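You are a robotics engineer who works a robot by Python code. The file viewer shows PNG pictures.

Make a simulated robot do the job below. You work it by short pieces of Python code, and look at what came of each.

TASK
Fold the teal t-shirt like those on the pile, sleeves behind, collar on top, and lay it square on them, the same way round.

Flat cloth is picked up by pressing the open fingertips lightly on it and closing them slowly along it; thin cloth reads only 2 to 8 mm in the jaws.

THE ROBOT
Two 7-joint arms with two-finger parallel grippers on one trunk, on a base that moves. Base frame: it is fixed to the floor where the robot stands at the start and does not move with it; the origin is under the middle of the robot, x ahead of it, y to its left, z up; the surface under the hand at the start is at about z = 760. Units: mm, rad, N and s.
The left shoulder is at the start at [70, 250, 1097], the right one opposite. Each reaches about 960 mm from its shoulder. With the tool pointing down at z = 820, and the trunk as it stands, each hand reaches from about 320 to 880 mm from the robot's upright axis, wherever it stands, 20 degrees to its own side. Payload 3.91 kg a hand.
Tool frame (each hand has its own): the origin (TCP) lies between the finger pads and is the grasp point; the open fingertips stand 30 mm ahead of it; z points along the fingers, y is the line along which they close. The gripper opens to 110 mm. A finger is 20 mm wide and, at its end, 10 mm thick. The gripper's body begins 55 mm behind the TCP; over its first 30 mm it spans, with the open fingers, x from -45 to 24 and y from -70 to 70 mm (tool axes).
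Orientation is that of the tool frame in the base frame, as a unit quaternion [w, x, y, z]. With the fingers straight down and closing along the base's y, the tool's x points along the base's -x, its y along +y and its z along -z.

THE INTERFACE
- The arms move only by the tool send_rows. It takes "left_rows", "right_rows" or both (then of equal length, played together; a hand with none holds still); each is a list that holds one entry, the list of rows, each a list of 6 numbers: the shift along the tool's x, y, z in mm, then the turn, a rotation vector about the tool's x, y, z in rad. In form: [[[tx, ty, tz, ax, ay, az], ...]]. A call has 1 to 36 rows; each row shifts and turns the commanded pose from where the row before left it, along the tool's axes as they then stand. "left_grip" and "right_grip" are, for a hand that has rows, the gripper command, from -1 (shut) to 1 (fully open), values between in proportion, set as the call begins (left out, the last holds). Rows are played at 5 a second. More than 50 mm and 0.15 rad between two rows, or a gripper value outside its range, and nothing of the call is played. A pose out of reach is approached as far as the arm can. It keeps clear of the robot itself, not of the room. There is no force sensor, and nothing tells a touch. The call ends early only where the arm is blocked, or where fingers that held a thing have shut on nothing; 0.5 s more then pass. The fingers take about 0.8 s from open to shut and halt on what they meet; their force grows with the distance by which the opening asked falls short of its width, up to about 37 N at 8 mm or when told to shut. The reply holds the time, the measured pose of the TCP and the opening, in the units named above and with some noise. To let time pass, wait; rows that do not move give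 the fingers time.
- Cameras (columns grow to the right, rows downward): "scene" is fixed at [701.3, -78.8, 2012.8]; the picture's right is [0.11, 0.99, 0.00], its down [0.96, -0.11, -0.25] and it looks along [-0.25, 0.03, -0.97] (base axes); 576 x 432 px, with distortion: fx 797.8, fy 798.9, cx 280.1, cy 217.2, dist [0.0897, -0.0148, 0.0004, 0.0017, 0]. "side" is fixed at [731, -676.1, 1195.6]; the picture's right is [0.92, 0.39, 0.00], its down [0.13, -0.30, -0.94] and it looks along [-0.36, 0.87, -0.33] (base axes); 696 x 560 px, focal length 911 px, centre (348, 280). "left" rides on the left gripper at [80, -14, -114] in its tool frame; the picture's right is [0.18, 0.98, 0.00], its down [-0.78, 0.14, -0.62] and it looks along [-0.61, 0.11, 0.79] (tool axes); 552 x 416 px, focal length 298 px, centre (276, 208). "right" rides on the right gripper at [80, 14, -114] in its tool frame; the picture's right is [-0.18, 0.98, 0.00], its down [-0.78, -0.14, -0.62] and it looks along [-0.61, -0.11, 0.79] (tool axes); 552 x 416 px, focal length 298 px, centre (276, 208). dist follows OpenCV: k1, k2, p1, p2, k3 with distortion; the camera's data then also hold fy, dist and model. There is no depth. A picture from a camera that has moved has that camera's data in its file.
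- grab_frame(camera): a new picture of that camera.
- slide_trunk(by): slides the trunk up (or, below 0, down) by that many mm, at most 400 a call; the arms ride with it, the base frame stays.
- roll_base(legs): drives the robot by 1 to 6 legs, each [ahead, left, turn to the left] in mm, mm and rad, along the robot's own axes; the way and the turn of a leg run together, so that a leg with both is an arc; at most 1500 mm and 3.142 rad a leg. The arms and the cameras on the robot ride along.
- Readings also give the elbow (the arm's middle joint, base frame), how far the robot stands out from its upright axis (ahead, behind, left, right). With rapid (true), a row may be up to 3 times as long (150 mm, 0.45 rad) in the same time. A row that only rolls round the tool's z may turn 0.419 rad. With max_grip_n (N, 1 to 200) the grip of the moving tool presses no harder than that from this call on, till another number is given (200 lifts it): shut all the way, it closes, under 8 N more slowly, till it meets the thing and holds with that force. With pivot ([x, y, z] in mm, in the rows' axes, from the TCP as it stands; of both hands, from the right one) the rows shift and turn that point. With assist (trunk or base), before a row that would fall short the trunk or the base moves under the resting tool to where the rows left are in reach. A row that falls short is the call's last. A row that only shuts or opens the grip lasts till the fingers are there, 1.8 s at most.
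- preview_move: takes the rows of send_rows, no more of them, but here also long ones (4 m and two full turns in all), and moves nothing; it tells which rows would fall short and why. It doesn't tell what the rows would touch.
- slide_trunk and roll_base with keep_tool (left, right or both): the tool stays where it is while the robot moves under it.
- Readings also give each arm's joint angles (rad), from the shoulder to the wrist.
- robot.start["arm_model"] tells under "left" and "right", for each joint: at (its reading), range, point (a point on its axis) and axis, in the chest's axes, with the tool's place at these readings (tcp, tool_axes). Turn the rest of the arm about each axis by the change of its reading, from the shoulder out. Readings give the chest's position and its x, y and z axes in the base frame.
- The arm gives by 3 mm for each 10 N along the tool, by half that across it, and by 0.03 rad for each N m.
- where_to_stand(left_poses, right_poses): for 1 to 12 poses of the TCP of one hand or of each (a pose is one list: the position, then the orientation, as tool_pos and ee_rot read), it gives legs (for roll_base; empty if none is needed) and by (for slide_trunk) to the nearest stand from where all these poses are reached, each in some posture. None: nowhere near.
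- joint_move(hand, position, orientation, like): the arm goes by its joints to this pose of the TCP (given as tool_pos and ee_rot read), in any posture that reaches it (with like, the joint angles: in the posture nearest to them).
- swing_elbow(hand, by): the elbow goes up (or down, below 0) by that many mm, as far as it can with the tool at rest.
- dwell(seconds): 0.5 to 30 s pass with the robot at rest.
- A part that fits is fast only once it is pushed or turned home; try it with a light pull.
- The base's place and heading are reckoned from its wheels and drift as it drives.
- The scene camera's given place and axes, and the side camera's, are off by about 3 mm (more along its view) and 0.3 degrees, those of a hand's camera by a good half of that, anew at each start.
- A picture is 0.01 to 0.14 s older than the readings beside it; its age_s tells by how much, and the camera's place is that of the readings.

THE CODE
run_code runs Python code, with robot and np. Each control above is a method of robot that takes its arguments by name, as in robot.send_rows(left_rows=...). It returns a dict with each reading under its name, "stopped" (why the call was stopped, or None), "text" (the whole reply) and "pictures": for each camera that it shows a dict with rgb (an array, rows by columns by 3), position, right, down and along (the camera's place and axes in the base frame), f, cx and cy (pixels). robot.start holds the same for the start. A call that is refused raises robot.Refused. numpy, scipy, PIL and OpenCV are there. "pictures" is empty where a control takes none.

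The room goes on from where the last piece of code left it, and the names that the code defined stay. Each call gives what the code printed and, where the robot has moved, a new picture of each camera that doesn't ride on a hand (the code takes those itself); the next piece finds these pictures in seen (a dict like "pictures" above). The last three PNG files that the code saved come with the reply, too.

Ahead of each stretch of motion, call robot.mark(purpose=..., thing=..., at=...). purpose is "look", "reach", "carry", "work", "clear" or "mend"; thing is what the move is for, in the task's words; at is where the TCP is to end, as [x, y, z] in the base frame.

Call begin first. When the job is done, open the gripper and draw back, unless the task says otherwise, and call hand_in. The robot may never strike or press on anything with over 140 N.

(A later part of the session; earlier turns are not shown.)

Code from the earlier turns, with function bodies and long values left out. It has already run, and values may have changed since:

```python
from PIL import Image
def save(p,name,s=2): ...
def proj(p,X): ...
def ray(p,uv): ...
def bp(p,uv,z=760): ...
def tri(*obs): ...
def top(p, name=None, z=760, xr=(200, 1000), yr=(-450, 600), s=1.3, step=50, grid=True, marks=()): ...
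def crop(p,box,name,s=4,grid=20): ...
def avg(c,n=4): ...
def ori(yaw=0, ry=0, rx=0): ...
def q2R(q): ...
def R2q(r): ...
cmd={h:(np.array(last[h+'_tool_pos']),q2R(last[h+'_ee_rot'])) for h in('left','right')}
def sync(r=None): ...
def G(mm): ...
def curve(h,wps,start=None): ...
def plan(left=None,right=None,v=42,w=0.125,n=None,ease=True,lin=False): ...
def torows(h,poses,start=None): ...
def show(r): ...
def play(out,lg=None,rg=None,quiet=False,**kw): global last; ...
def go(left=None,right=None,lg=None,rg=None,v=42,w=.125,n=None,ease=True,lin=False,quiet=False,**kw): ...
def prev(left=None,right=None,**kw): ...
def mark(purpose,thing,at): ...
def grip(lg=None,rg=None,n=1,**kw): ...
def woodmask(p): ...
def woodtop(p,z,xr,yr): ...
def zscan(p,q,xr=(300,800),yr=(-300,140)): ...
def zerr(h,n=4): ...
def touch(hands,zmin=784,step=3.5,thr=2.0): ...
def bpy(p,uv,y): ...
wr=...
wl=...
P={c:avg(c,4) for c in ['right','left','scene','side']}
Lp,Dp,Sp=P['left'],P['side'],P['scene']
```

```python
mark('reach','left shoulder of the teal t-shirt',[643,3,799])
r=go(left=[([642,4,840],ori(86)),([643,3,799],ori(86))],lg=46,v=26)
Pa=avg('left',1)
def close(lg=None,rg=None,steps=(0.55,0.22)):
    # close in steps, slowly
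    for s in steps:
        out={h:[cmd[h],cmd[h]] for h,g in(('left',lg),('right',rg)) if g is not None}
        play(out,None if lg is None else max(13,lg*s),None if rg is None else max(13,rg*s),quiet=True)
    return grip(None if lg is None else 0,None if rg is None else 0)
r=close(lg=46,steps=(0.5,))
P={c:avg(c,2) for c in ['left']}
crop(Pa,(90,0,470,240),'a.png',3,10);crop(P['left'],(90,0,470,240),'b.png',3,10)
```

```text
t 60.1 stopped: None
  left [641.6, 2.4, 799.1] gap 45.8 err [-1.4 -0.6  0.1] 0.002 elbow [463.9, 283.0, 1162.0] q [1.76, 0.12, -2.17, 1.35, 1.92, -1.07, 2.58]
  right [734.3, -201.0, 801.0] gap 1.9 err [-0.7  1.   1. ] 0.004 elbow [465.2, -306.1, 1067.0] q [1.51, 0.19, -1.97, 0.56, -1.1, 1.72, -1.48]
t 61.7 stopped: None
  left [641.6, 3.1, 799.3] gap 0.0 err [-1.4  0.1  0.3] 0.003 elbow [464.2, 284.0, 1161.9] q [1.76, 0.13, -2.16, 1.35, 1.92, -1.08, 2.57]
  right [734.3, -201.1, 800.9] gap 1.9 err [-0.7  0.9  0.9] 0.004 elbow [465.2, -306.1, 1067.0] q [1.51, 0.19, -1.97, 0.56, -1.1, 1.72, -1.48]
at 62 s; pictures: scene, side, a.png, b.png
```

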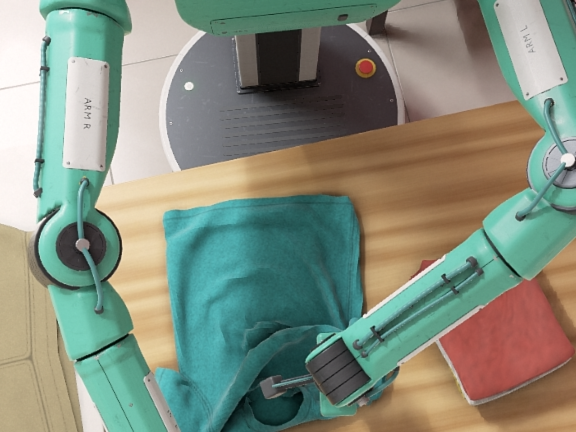

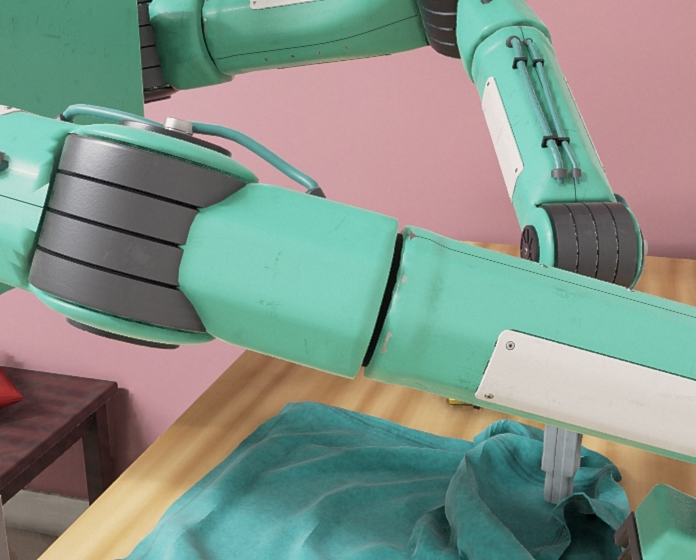

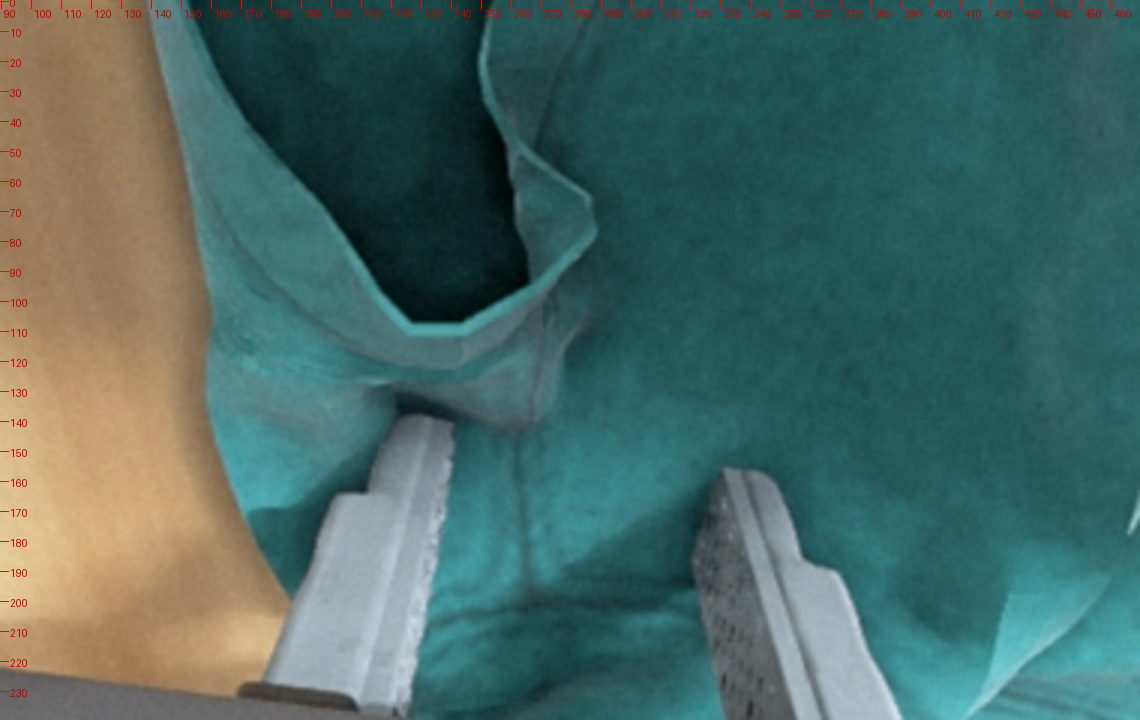

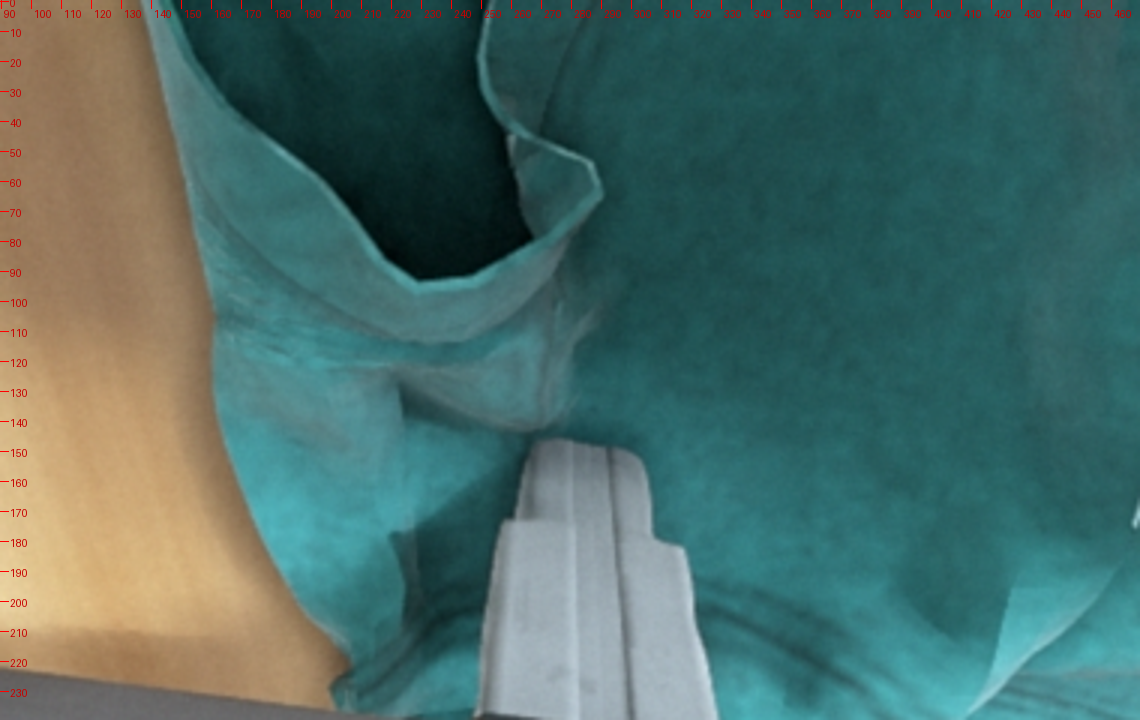

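```python
mark('mend','left shoulder of the teal t-shirt',[650,-22,797])
r=go(left=[([645,0,832],ori(86)),([650,-21,835],ori(86)),([650,-22,797],ori(86))],lg=48,v=22)
Pa=avg('left',1)
r=close(lg=48,steps=(0.5,))
P={c:avg(c,2) for c in ['left']}
crop(Pa,(90,0,470,240),'a.png',3,10);crop(P['left'],(90,0,470,240),'b.png',3,10)
```

```text
t 63.3 stopped: None
  left [649.0, -22.2, 797.6] gap 48.0 err [-1.  -0.2  0.6] 0.004 elbow [466.0, 259.8, 1153.1] q [1.74, 0.07, -2.15, 1.27, 1.93, -1.1, 2.57]
  right [734.3, -201.1, 801.0] gap 1.9 err [-0.7  0.9  1. ] 0.004 elbow [465.2, -306.1, 1067.0] q [1.51, 0.19, -1.97, 0.57, -1.1, 1.72, -1.47]
t 69.8 stopped: None
  left [648.4, -22.1, 798.0] gap 3.8 err [-1.6 -0.1  1. ] 0.005 elbow [466.0, 259.8, 1153.1] q [1.74, 0.07, -2.14, 1.27, 1.93, -1.1, 2.57]
  right [734.3, -201.2, 800.9] gap 1.9 err [-0.7  0.8  0.9] 0.004 elbow [465.2, -306.1, 1067.0] q [1.51, 0.19, -1.97, 0.57, -1.1, 1.72, -1.47]
at 70 s; pictures: scene, side, a.png, b.png
```

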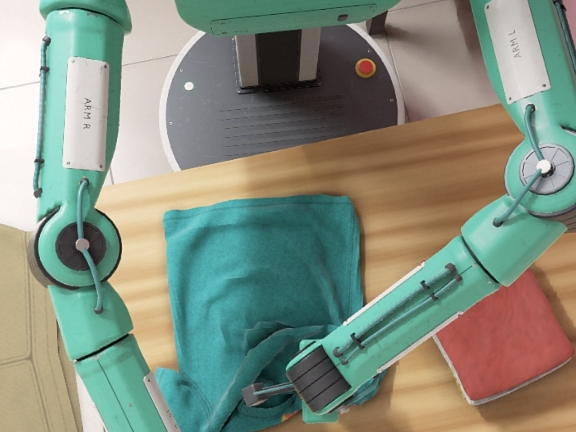

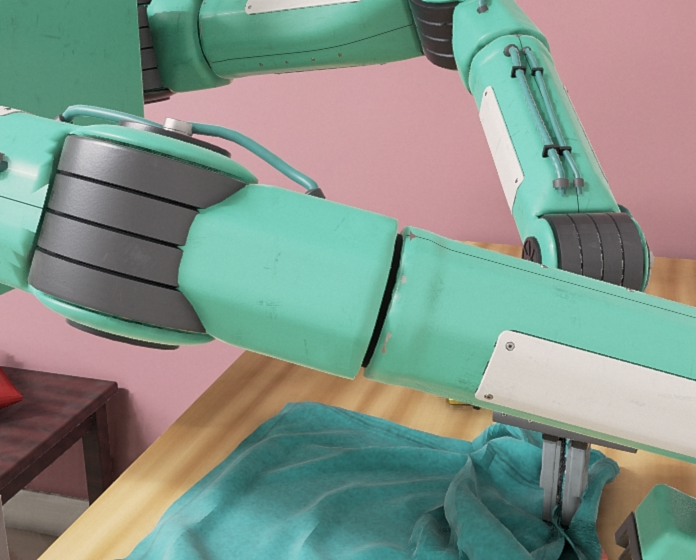

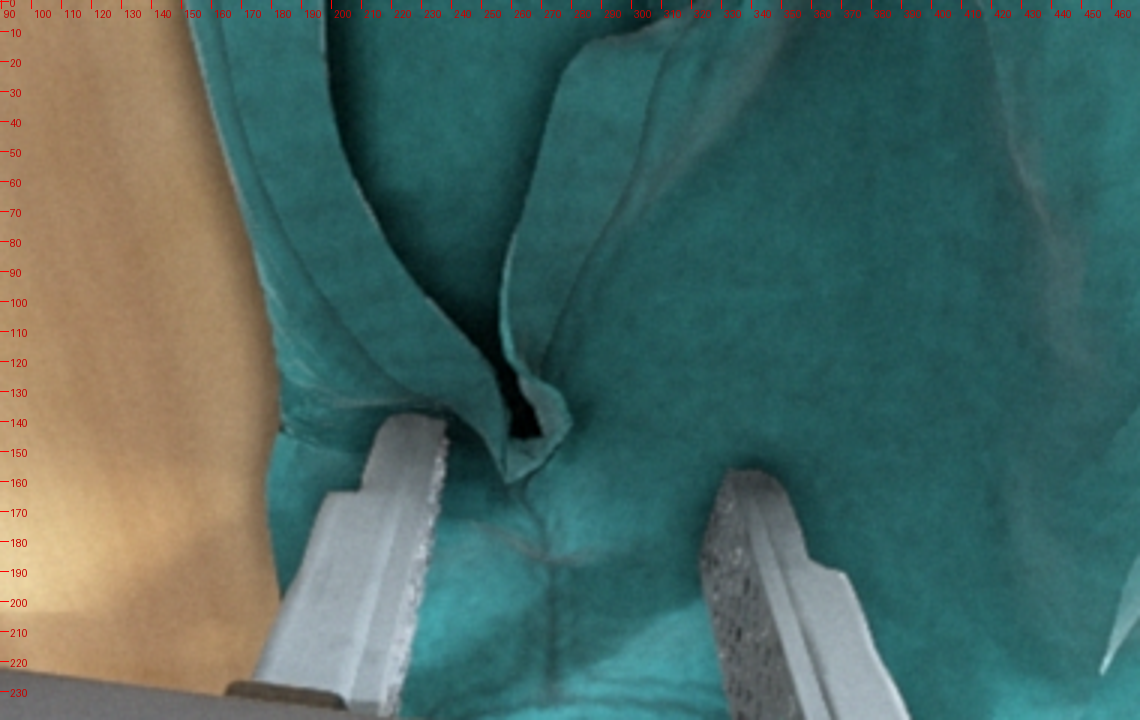

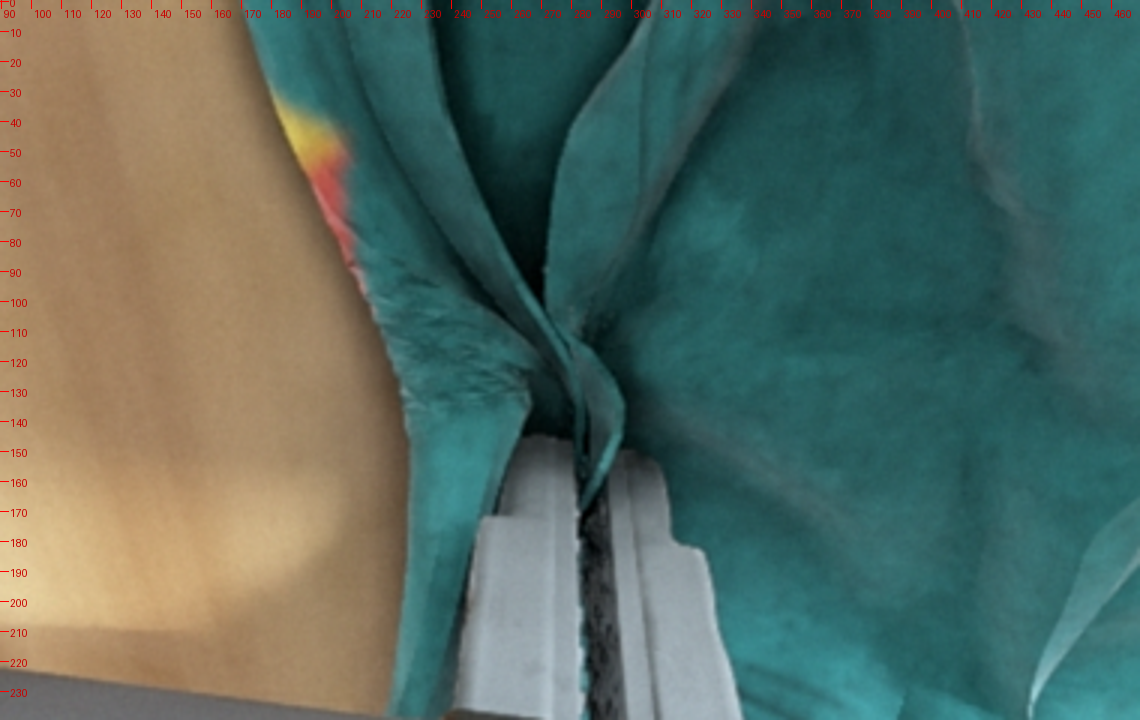

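```python
mark('work','teal t-shirt (draw the shoulder flat)',[745,-18,806])
go(right=[([738,-202,804],ori(-76,25))],rg=24,n=3,quiet=True)
wr=[([748,-215,845],ori(-76,18)),([735,-250,900],ori(-78,8)),([700,-270,960],ori(-80,0))]
wl=[([655,-22,822],ori(86)),([700,-20,832],ori(86,8)),([748,-17,808],ori(86,18))]
prev(left=wl,right=wr)
r=go(left=wl,right=wr,rg=50,v=26)
P={c:avg(c,3) for c in ['right','left','scene']}
save(P['right'],'a.png',1.5);save(P['left'],'b.png',1.5);top(P['scene'],'c.png',z=768,xr=(250,760),yr=(-350,220),s=2)
```

```text
6 rows: left hand would fall short: row 6 (row 6: the arm is stretched; short by 14.0 mm and 0.035 rad; no clear posture reaches the last pose from here; it does with the base 100.0 mm ahead and 0.0 to the left; it does with the tool turned by [-0.035, -0.524, 0.017] rad about the base axes; with assist the robot looks for a place from which the rows are in reach)
t 73.9 stopped: None
  left [738.9, -19.8, 816.5] gap 3.8 err [-9.1 -2.8  8.5] 0.036 elbow [448.1, 123.1, 1056.1] q [1.5, -0.28, -2.15, 0.19, 2.23, -1.65, 1.94]
  right [706.1, -267.8, 952.0] gap 49.9 err [ 6.1  2.2 -8. ] 0.025 elbow [393.9, -463.1, 1193.0] q [1.89, 0.61, -1.98, 1.3, -1.25, 1.44, -1.14]
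at 74 s; pictures: scene, side, a.png, b.png, c.png
```

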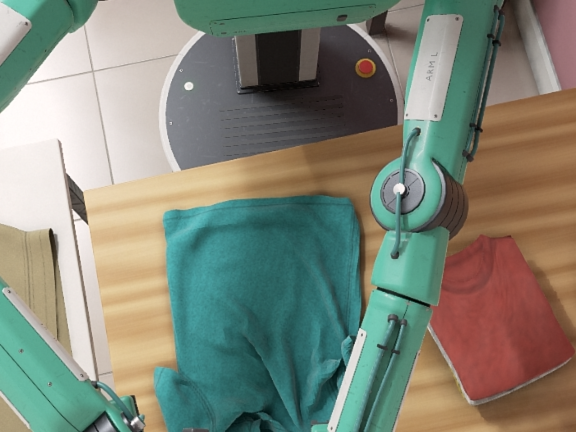

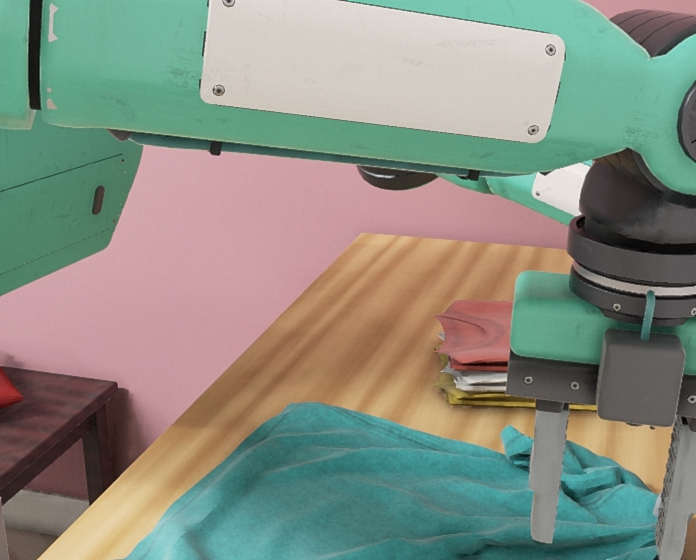

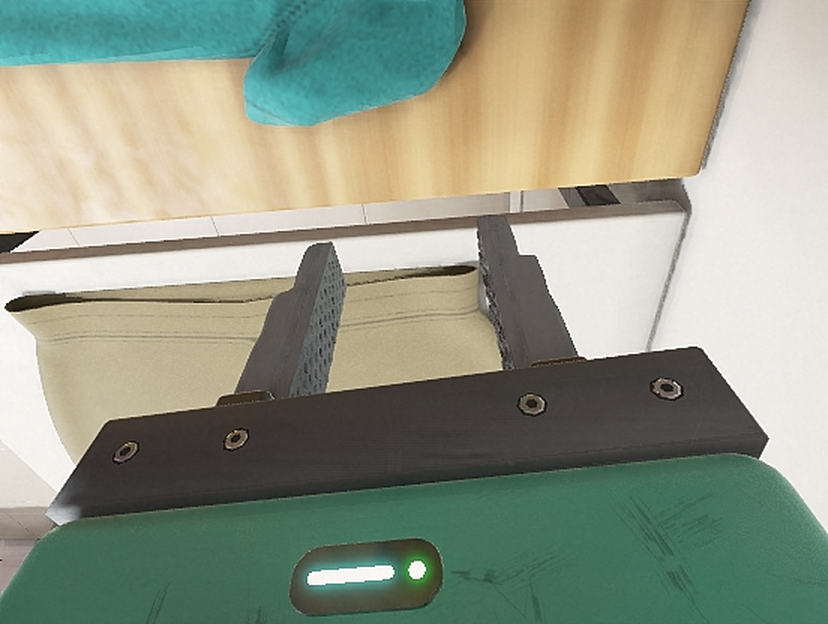

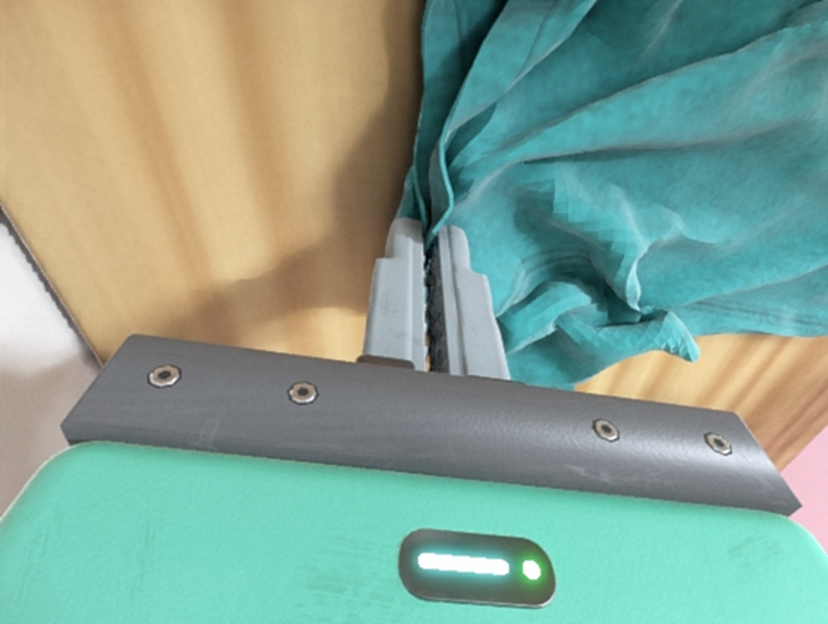

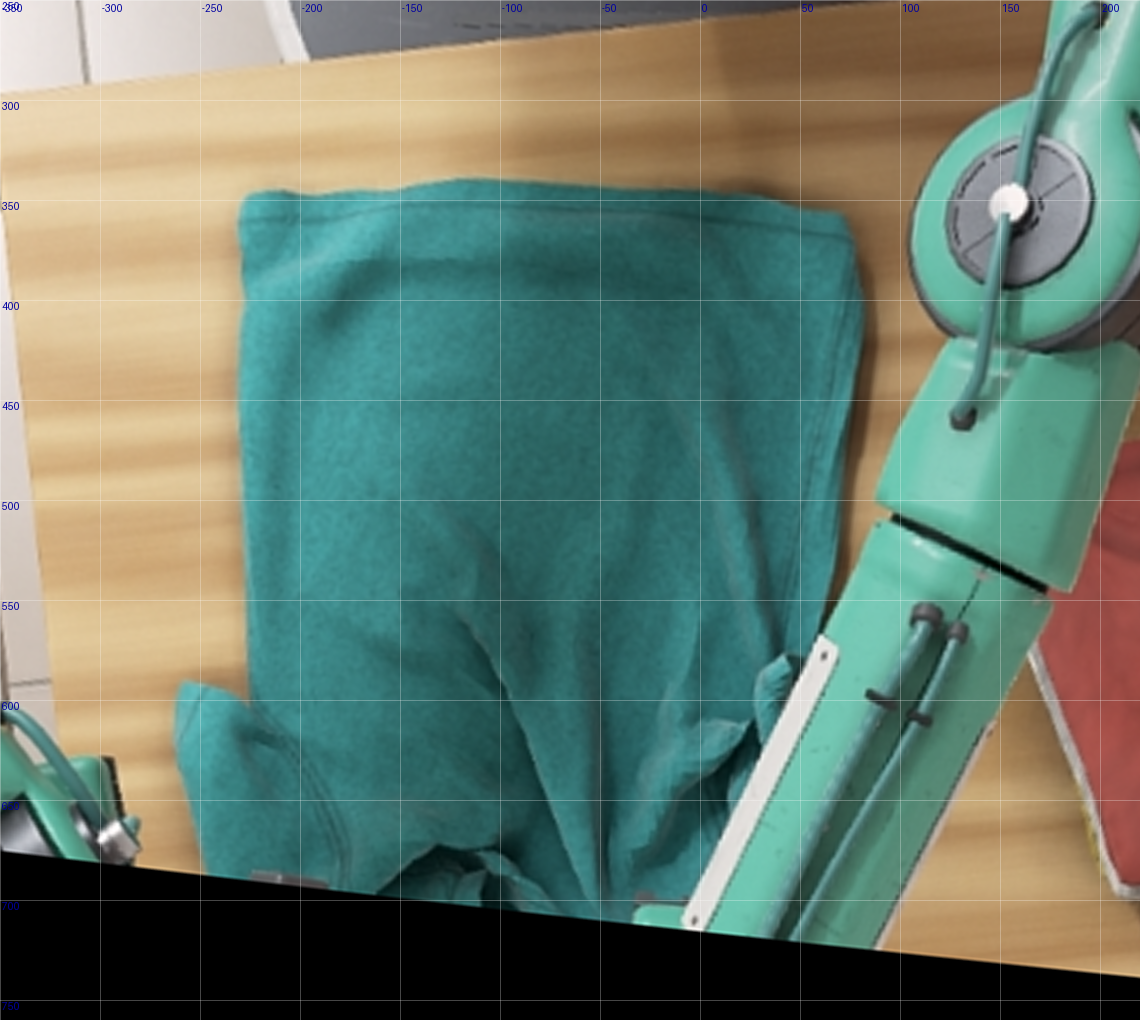

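```python
sync()
def sgo(left=None,right=None,lg=None,rg=None,**kw):
    pk={k:kw[k] for k in('v','w','n','ease','lin') if k in kw}
    r=prev(left=left,right=right,**pk)
    if 'every row is in reach' not in r['text']: raise RuntimeError('not in reach')
    return go(left,right,lg,rg,**kw)
mark('work','teal t-shirt (draw the shoulder flat)',[760,-14,803])
r=sgo(left=[([748,-17,812],ori(86,6)),([760,-14,803],ori(84,2))],v=20)
print(r['text'])
P={c:avg(c,2) for c in ['left','scene']}
save(P['left'],'b.png',1.5);top(P['scene'],'c.png',z=768,xr=(250,760),yr=(-350,220),s=2)
```

```text
4 rows: every row is in reach
t 75.1 stopped: None
  left [757.3, -12.4, 803.9] gap 3.8 err [-2.7  1.6  0.9] 0.008 elbow [467.2, 197.1, 1095.0] q [1.59, -0.09, -2.09, 0.65, 2.04, -1.3, 2.13]
  right [706.1, -267.7, 952.0] gap 49.9 err [0.  0.1 0. ] 0.002 elbow [394.2, -464.0, 1194.0] q [1.89, 0.61, -1.99, 1.3, -1.25, 1.44, -1.14]
t: 75.1
left_tool_pos: [757.3, -12.4, 803.9]
left_ee_rot: [-0.014, -0.669, 0.743, 0.008]
left_finger_gap: 3.8
left_joint angles: [1.593, -0.089, -2.091, 0.651, 2.037, -1.3, 2.128]
left_elbow: [467.2, 197.1, 1095.0]
right_tool_pos: [706.1, -267.7, 952.0]
right_ee_rot: [-0.009, 0.639, 0.769, -0.006]
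right_finger_gap: 49.9
right_joint angles: [1.887, 0.609, -1.986, 1.302, -1.248, 1.438, -1.138]
right_elbow: [394.2, -464.0, 1194.0]
left joints allow a turn about the tool's z of: [5.061, -0.873]
trunk travel left (down, up): [-532.0, 408.0]
robot x, y, heading: [-1.2, -1.5, 0.002]
stands out: [820.0, 290.0, 310.0, 550.0]
chest position: [5.7, -1.2, 1095.9]
chest axes: [[1.0, 0.0, -0.005], [0.0, 1.0, 0.0011], [0.005, -0.0011, 1.0]]
at 75 s; pictures: scene, side, b.png, c.png
```

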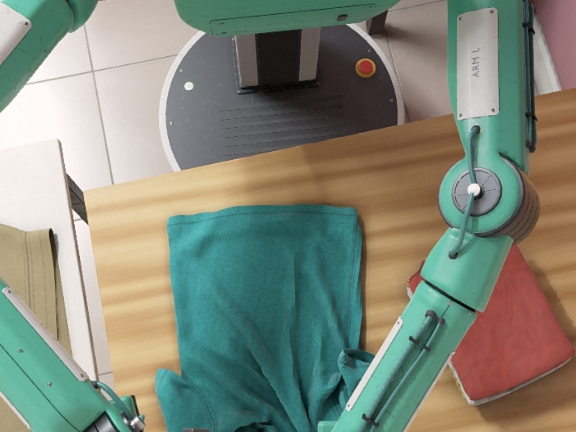

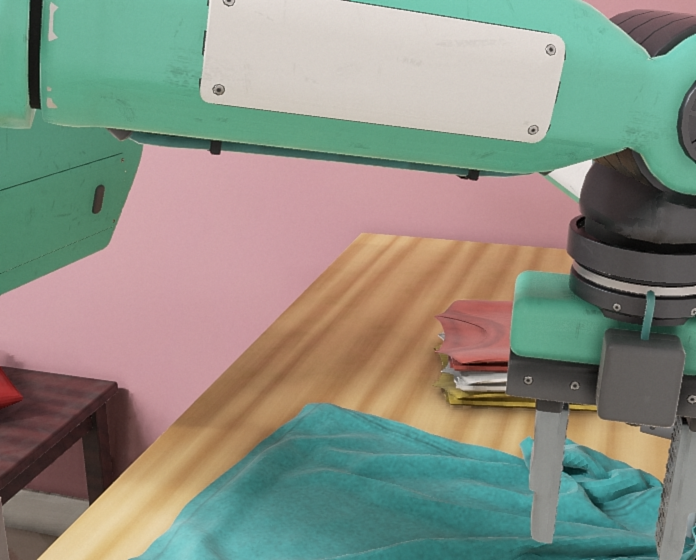

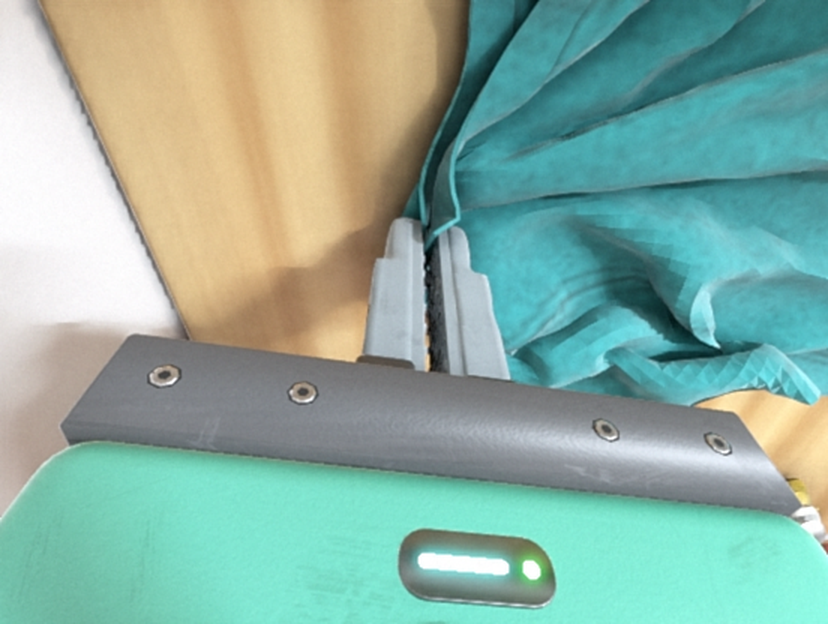

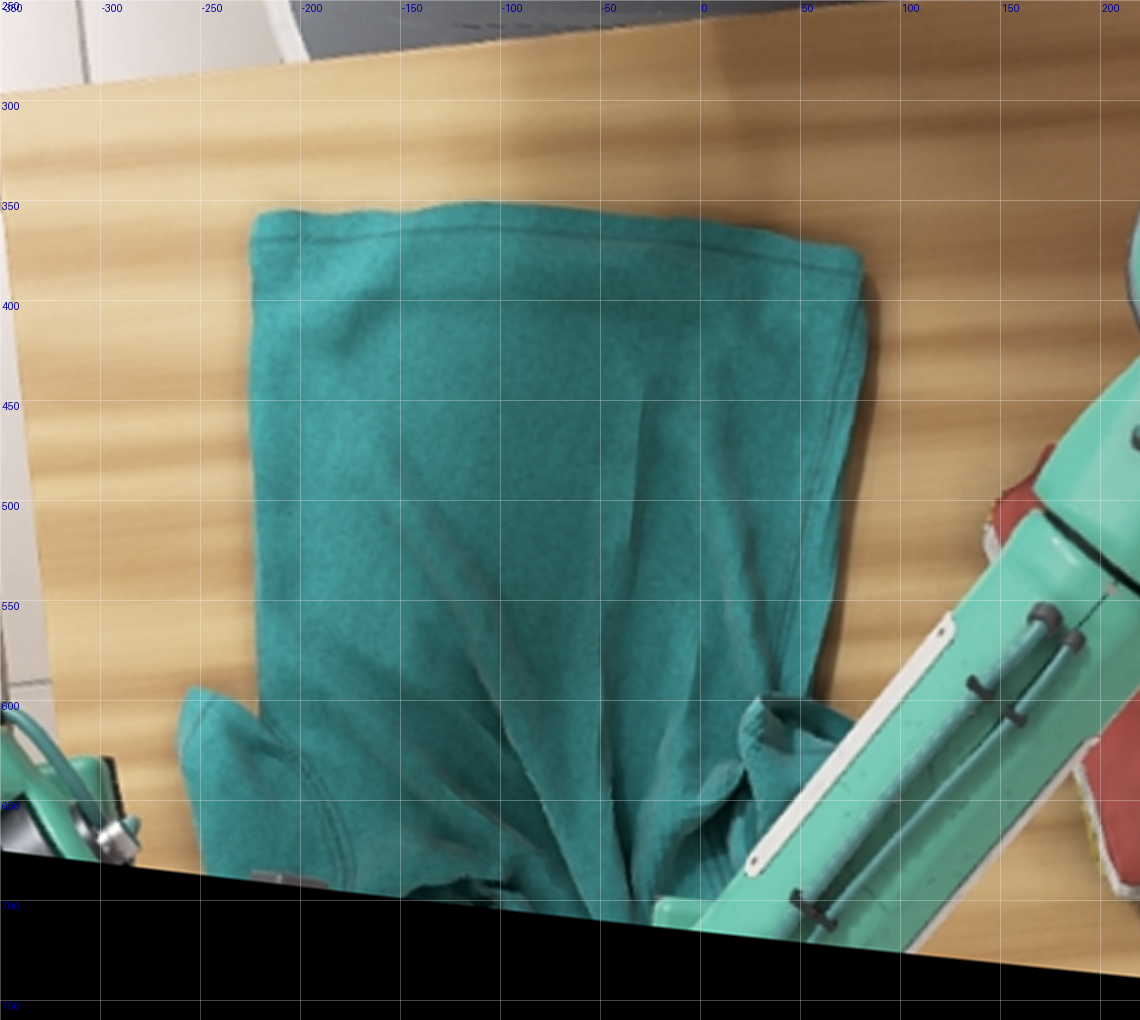

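```python
mark('reach','sleeves of the teal t-shirt',[660,50,960])
go(left=[([761,-14,806],ori(84,2))],lg=30,n=3,quiet=True)
r=sgo(left=[([762,-12,850],ori(80)),([715,20,930],ori(40)),([660,45,965],ori(0))],right=[([700,-262,955],ori(-74)),([680,-235,962],ori(-38)),([650,-210,965],ori(0))],lg=70,rg=70,w=.14)
P={c:avg(c,4) for c in ['right','left','scene']};P6=dict(P)
def fuse(ps,name,**kw):
    ims=[np.array(top(p,grid=False,**kw)) for p in ps]
top(P['right'],'a.png',z=768,xr=(540,820),yr=(-330,100),s=3,step=20);top(P['left'],'b.png',z=768,xr=(540,820),yr=(-230,200),s=3,step=20)
```

```text
13 rows: every row is in reach
t 80.0 stopped: None
  left [655.8, 47.9, 965.1] gap 69.8 err [-4.2  2.9  0.1] 0.002 elbow [437.9, 346.0, 1221.1] q [1.92, 0.29, -1.94, 1.39, 1.95, -1.38, 1.0]
  right [650.2, -209.8, 964.6] gap 69.8 err [ 0.2  0.2 -0.4] 0.006 elbow [388.2, -473.0, 1194.1] q [1.89, 0.64, -1.88, 1.54, -1.32, 1.46, -2.28]
at 80 s; pictures: scene, side, a.png, b.png
```

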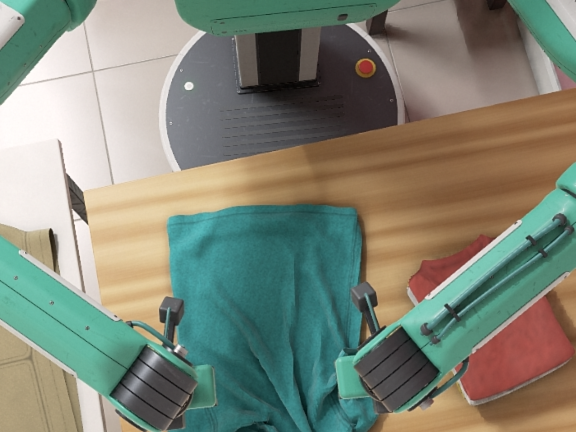

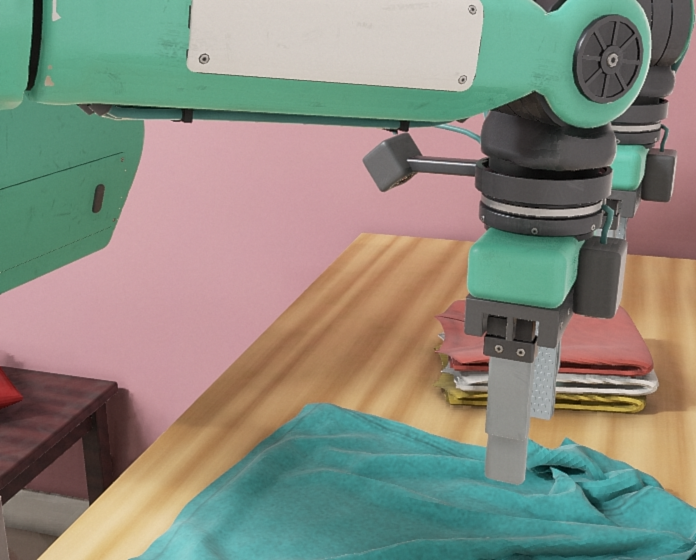

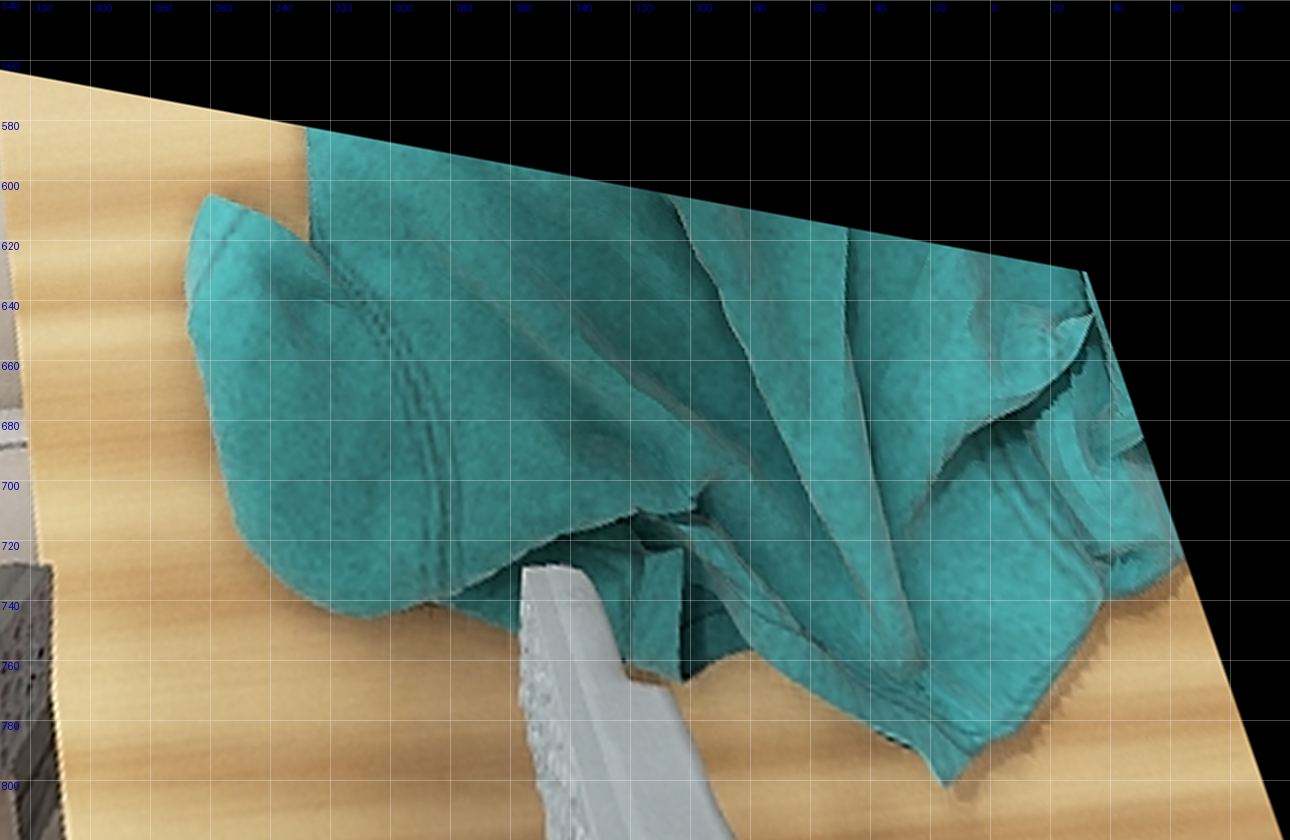

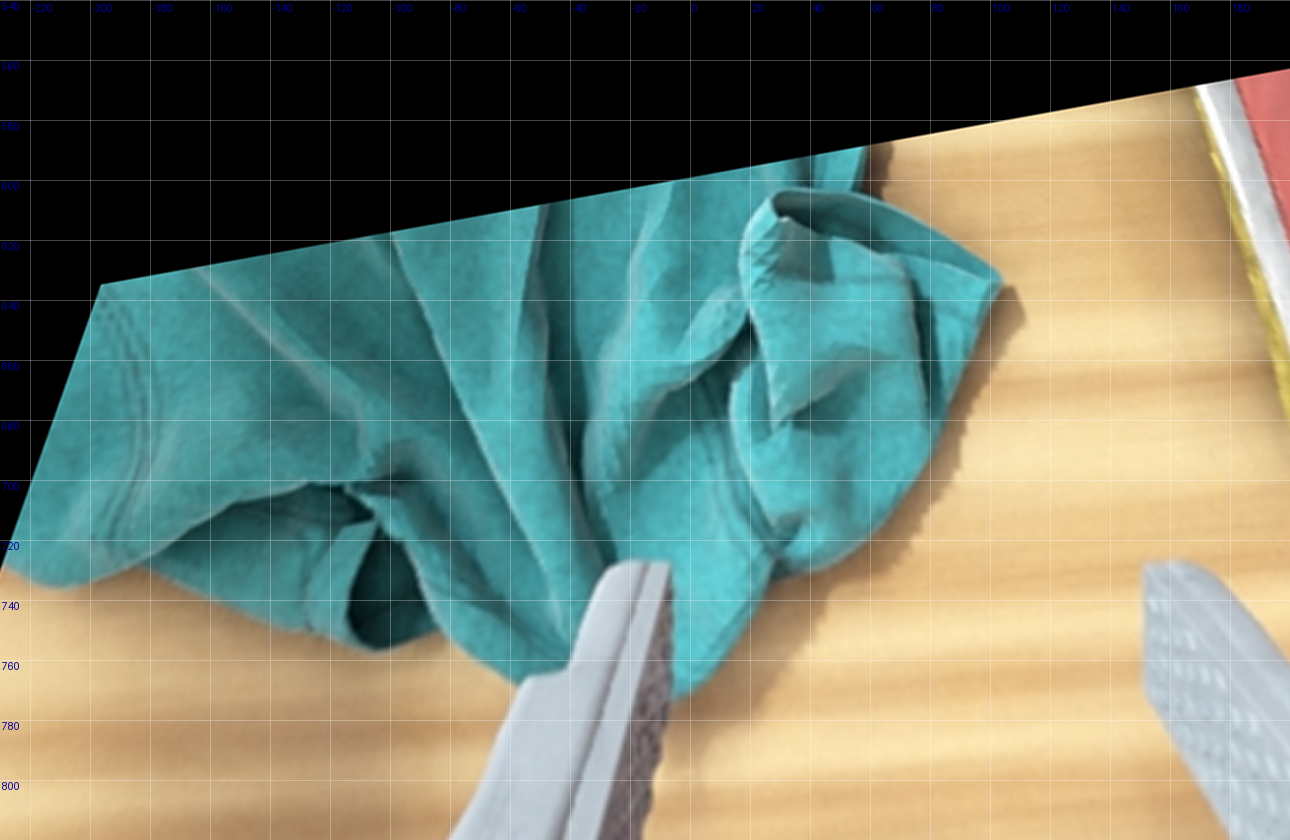

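```python
cmd['left']=(cmd['left'][0]+[-3.2,2.6,-0.6],cmd['left'][1])
mark('reach','shoulders of the teal t-shirt',[735,-183,868])
r=sgo(left=[([728,32,868],ori(-55))],right=[([735,-183,868],ori(-105))],lg=44,rg=44,w=.145)
P={c:avg(c,4) for c in ['right','left']};P7=dict(P)
crop(P['right'],(130,0,450,240),'a.png',4,10);crop(P['left'],(130,0,450,240),'b.png',4,10)
```

```text
14 rows: every row is in reach
t 84.0 stopped: None
  left [727.3, 31.7, 869.8] gap 43.8 err [-0.7 -0.3  1.8] 0.000 elbow [466.0, 291.1, 1137.1] q [1.69, 0.15, -1.91, 1.04, 1.83, -1.35, -0.12]
  right [735.7, -184.4, 868.9] gap 43.8 err [ 0.7 -1.4  0.9] 0.006 elbow [439.1, -391.9, 1157.9] q [1.76, 0.41, -2.03, 1.17, -1.26, 1.29, -0.62]
at 84 s; pictures: scene, side, a.png, b.png
```

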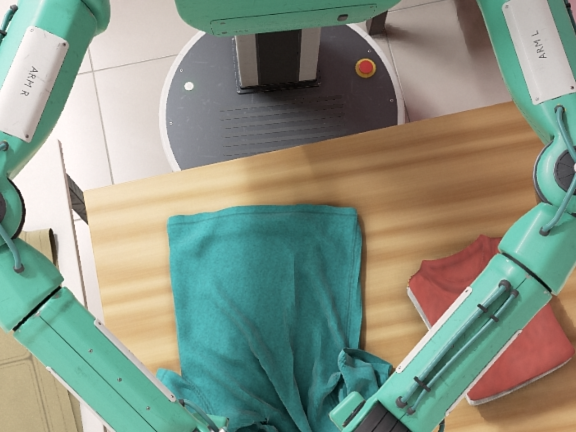

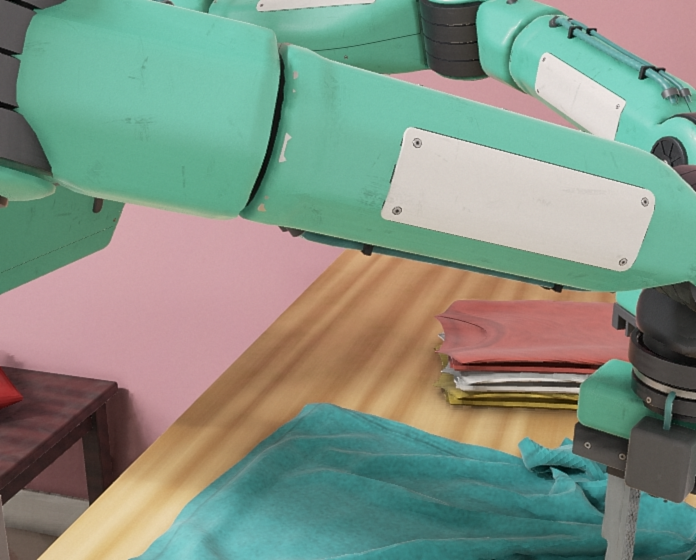

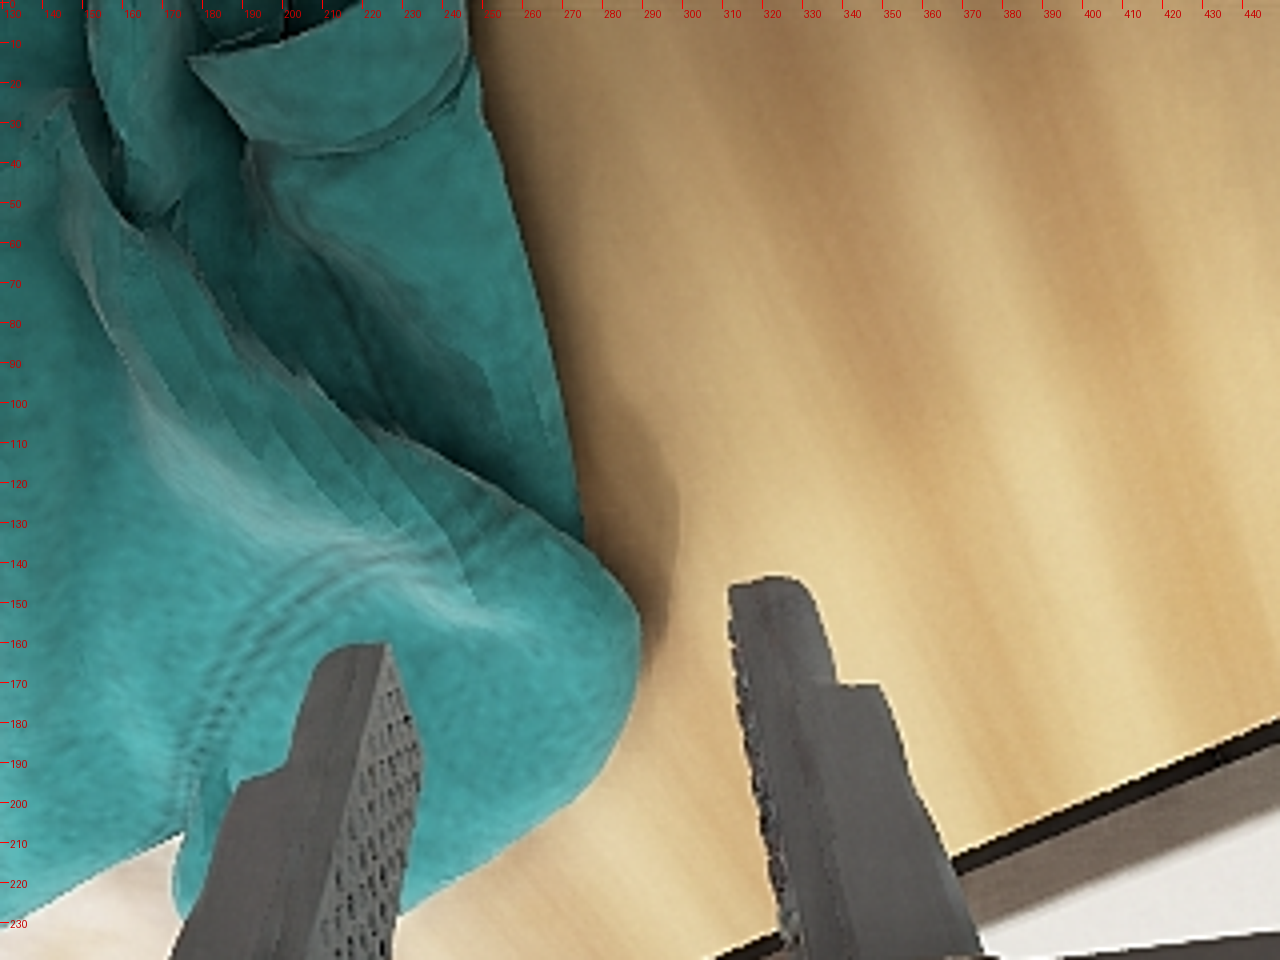

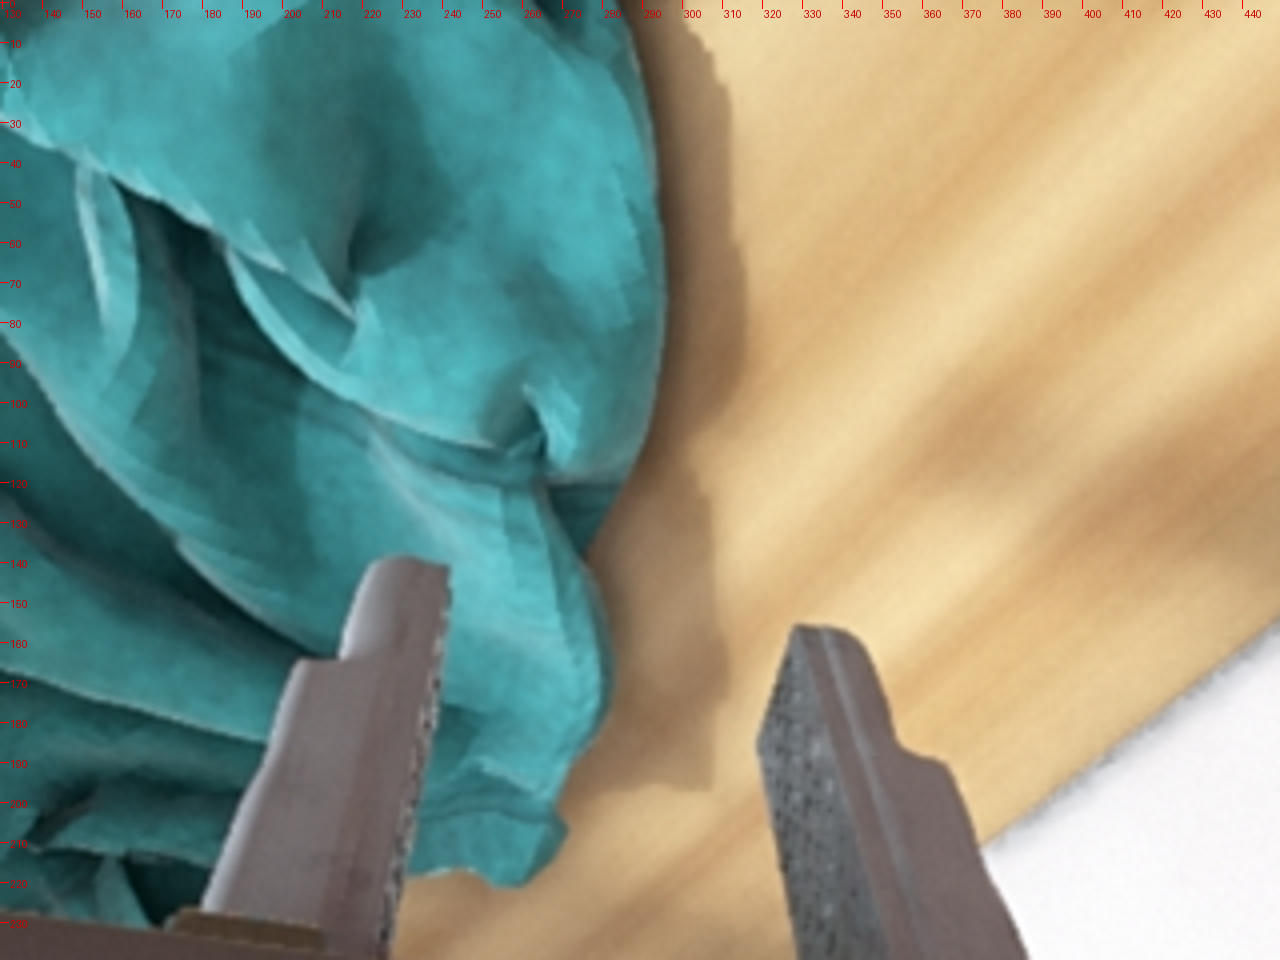

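```python
def tv(p,x,y,z=768): return proj(p,np.array([x,y,z],float))
print('N',tri((P7['right'],(255,125)),(P6['right'],tv(P6['right'],738,-182))))
print('N tip',tri((P7['right'],(274,135)),(P6['right'],tv(P6['right'],741,-187))))
print('F',tri((P7['left'],(265,120)),(P6['left'],tv(P6['left'],727,29))))
print('F neck',tri((P7['left'],(259,220)),(P6['right'],tv(P6['right'],802,-15))))
top(P7['right'],'a.png',z=772,xr=(660,800),yr=(-260,-90),s=5,step=10);top(P7['left'],'b.png',z=772,xr=(660,800),yr=(-50,110),s=5,step=10)
```

```text
N (array([ 725.2, -180.6,  789.2]), [2.702956824445742, 2.702956824445846])
N tip (array([ 731.4, -189. ,  787.5]), [1.7801696240702243, 1.7801696240702307])
F (array([719.6,  28.8, 784.7]), [0.7564272257945774, 0.7564272257945159])
F neck (array([775.4, -33.2, 798.2]), [3.402621580810199, 3.4026215808100484])
at 84 s; pictures: a.png, b.png
```

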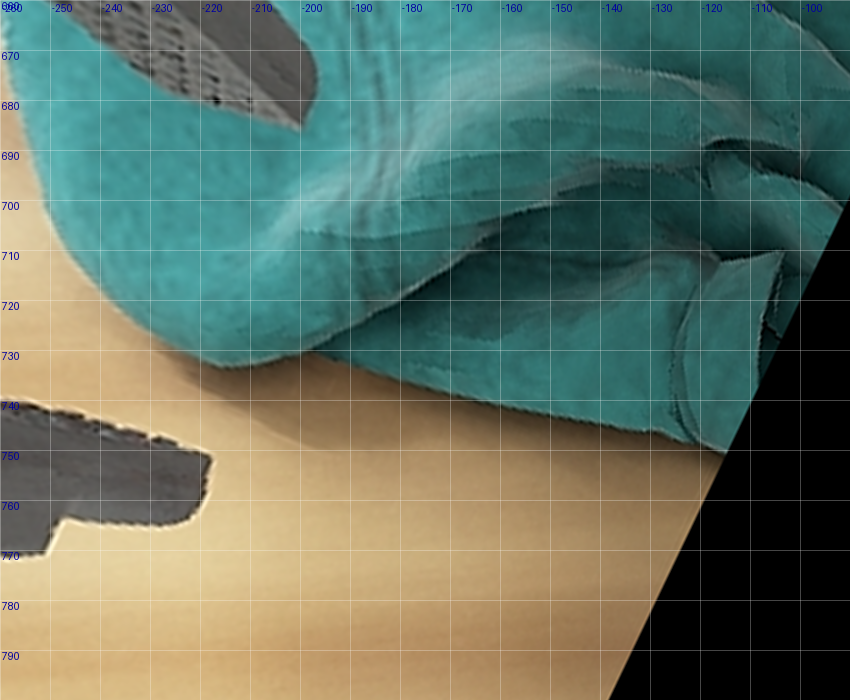

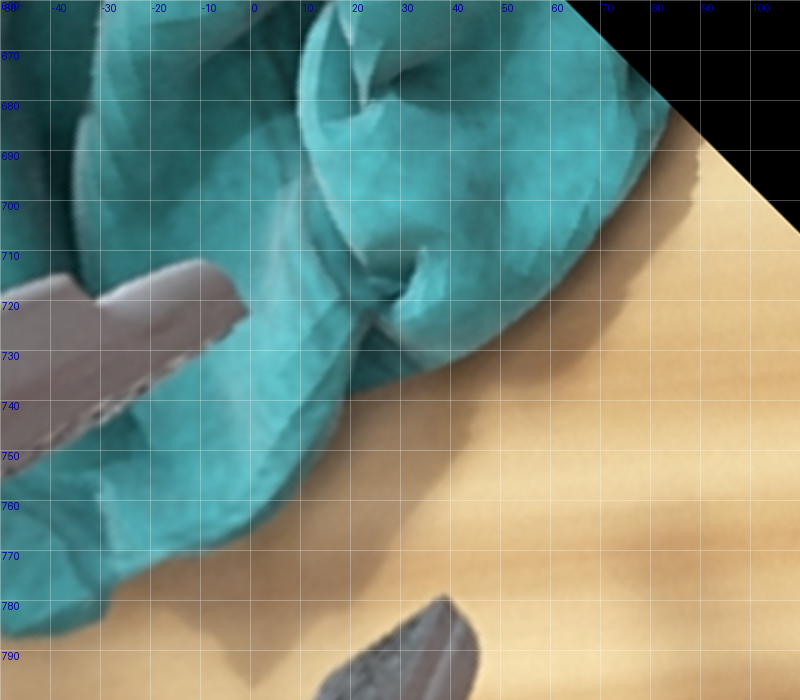

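```python
mark('reach','shoulders of the teal t-shirt',[724,-186,794])
r=sgo(left=[([726,24,830],ori(-64)),([726,24,795],ori(-64))],right=[([724,-185,830],ori(-97)),([724,-185,794],ori(-97))],lg=50,rg=50,v=24)
Pa={c:avg(c,1) for c in ['right','left']}
r=close(50,50,steps=(0.5,))
P={c:avg(c,1) for c in ['right','left']}
def strip(ps,name,box=(130,40,430,250),s=2.3):
    ims=[crop(p,box,None,s,20) for p in ps]; w,h=ims[0].size; n=len(ims); cols=min(n,2); rows=(n+1)//2
    im=Image.new('RGB',(w*cols,h*rows))
    for i,a in enumerate(ims): im.paste(a,((i%cols)*w,(i//cols)*h))
    im.save(name)
strip([Pa['right'],Pa['left'],P['right'],P['left']],'a.png')
```

```text
5 rows: every row is in reach
t 85.9 stopped: None
  left [725.3, 23.3, 796.6] gap 49.9 err [-0.7 -0.7  1.6] 0.009 elbow [469.1, 279.2, 1093.0] q [1.58, 0.12, -1.93, 1.0, 1.78, -1.26, -0.27]
  right [724.5, -186.0, 795.1] gap 49.9 err [ 0.5 -1.   1.1] 0.010 elbow [442.9, -392.0, 1123.1] q [1.67, 0.41, -2.07, 1.18, -1.31, 1.19, -0.74]
t 92.0 stopped: None
  left [725.3, 23.1, 796.8] gap 3.5 err [-0.7 -0.9  1.8] 0.008 elbow [470.0, 276.9, 1093.0] q [1.58, 0.12, -1.93, 0.99, 1.78, -1.27, -0.28]
  right [724.1, -186.1, 795.4] gap 3.5 err [ 0.1 -1.1  1.4] 0.004 elbow [443.1, -392.9, 1121.9] q [1.67, 0.41, -2.06, 1.18, -1.31, 1.19, -0.74]
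at 92 s; pictures: scene, side, a.png
```

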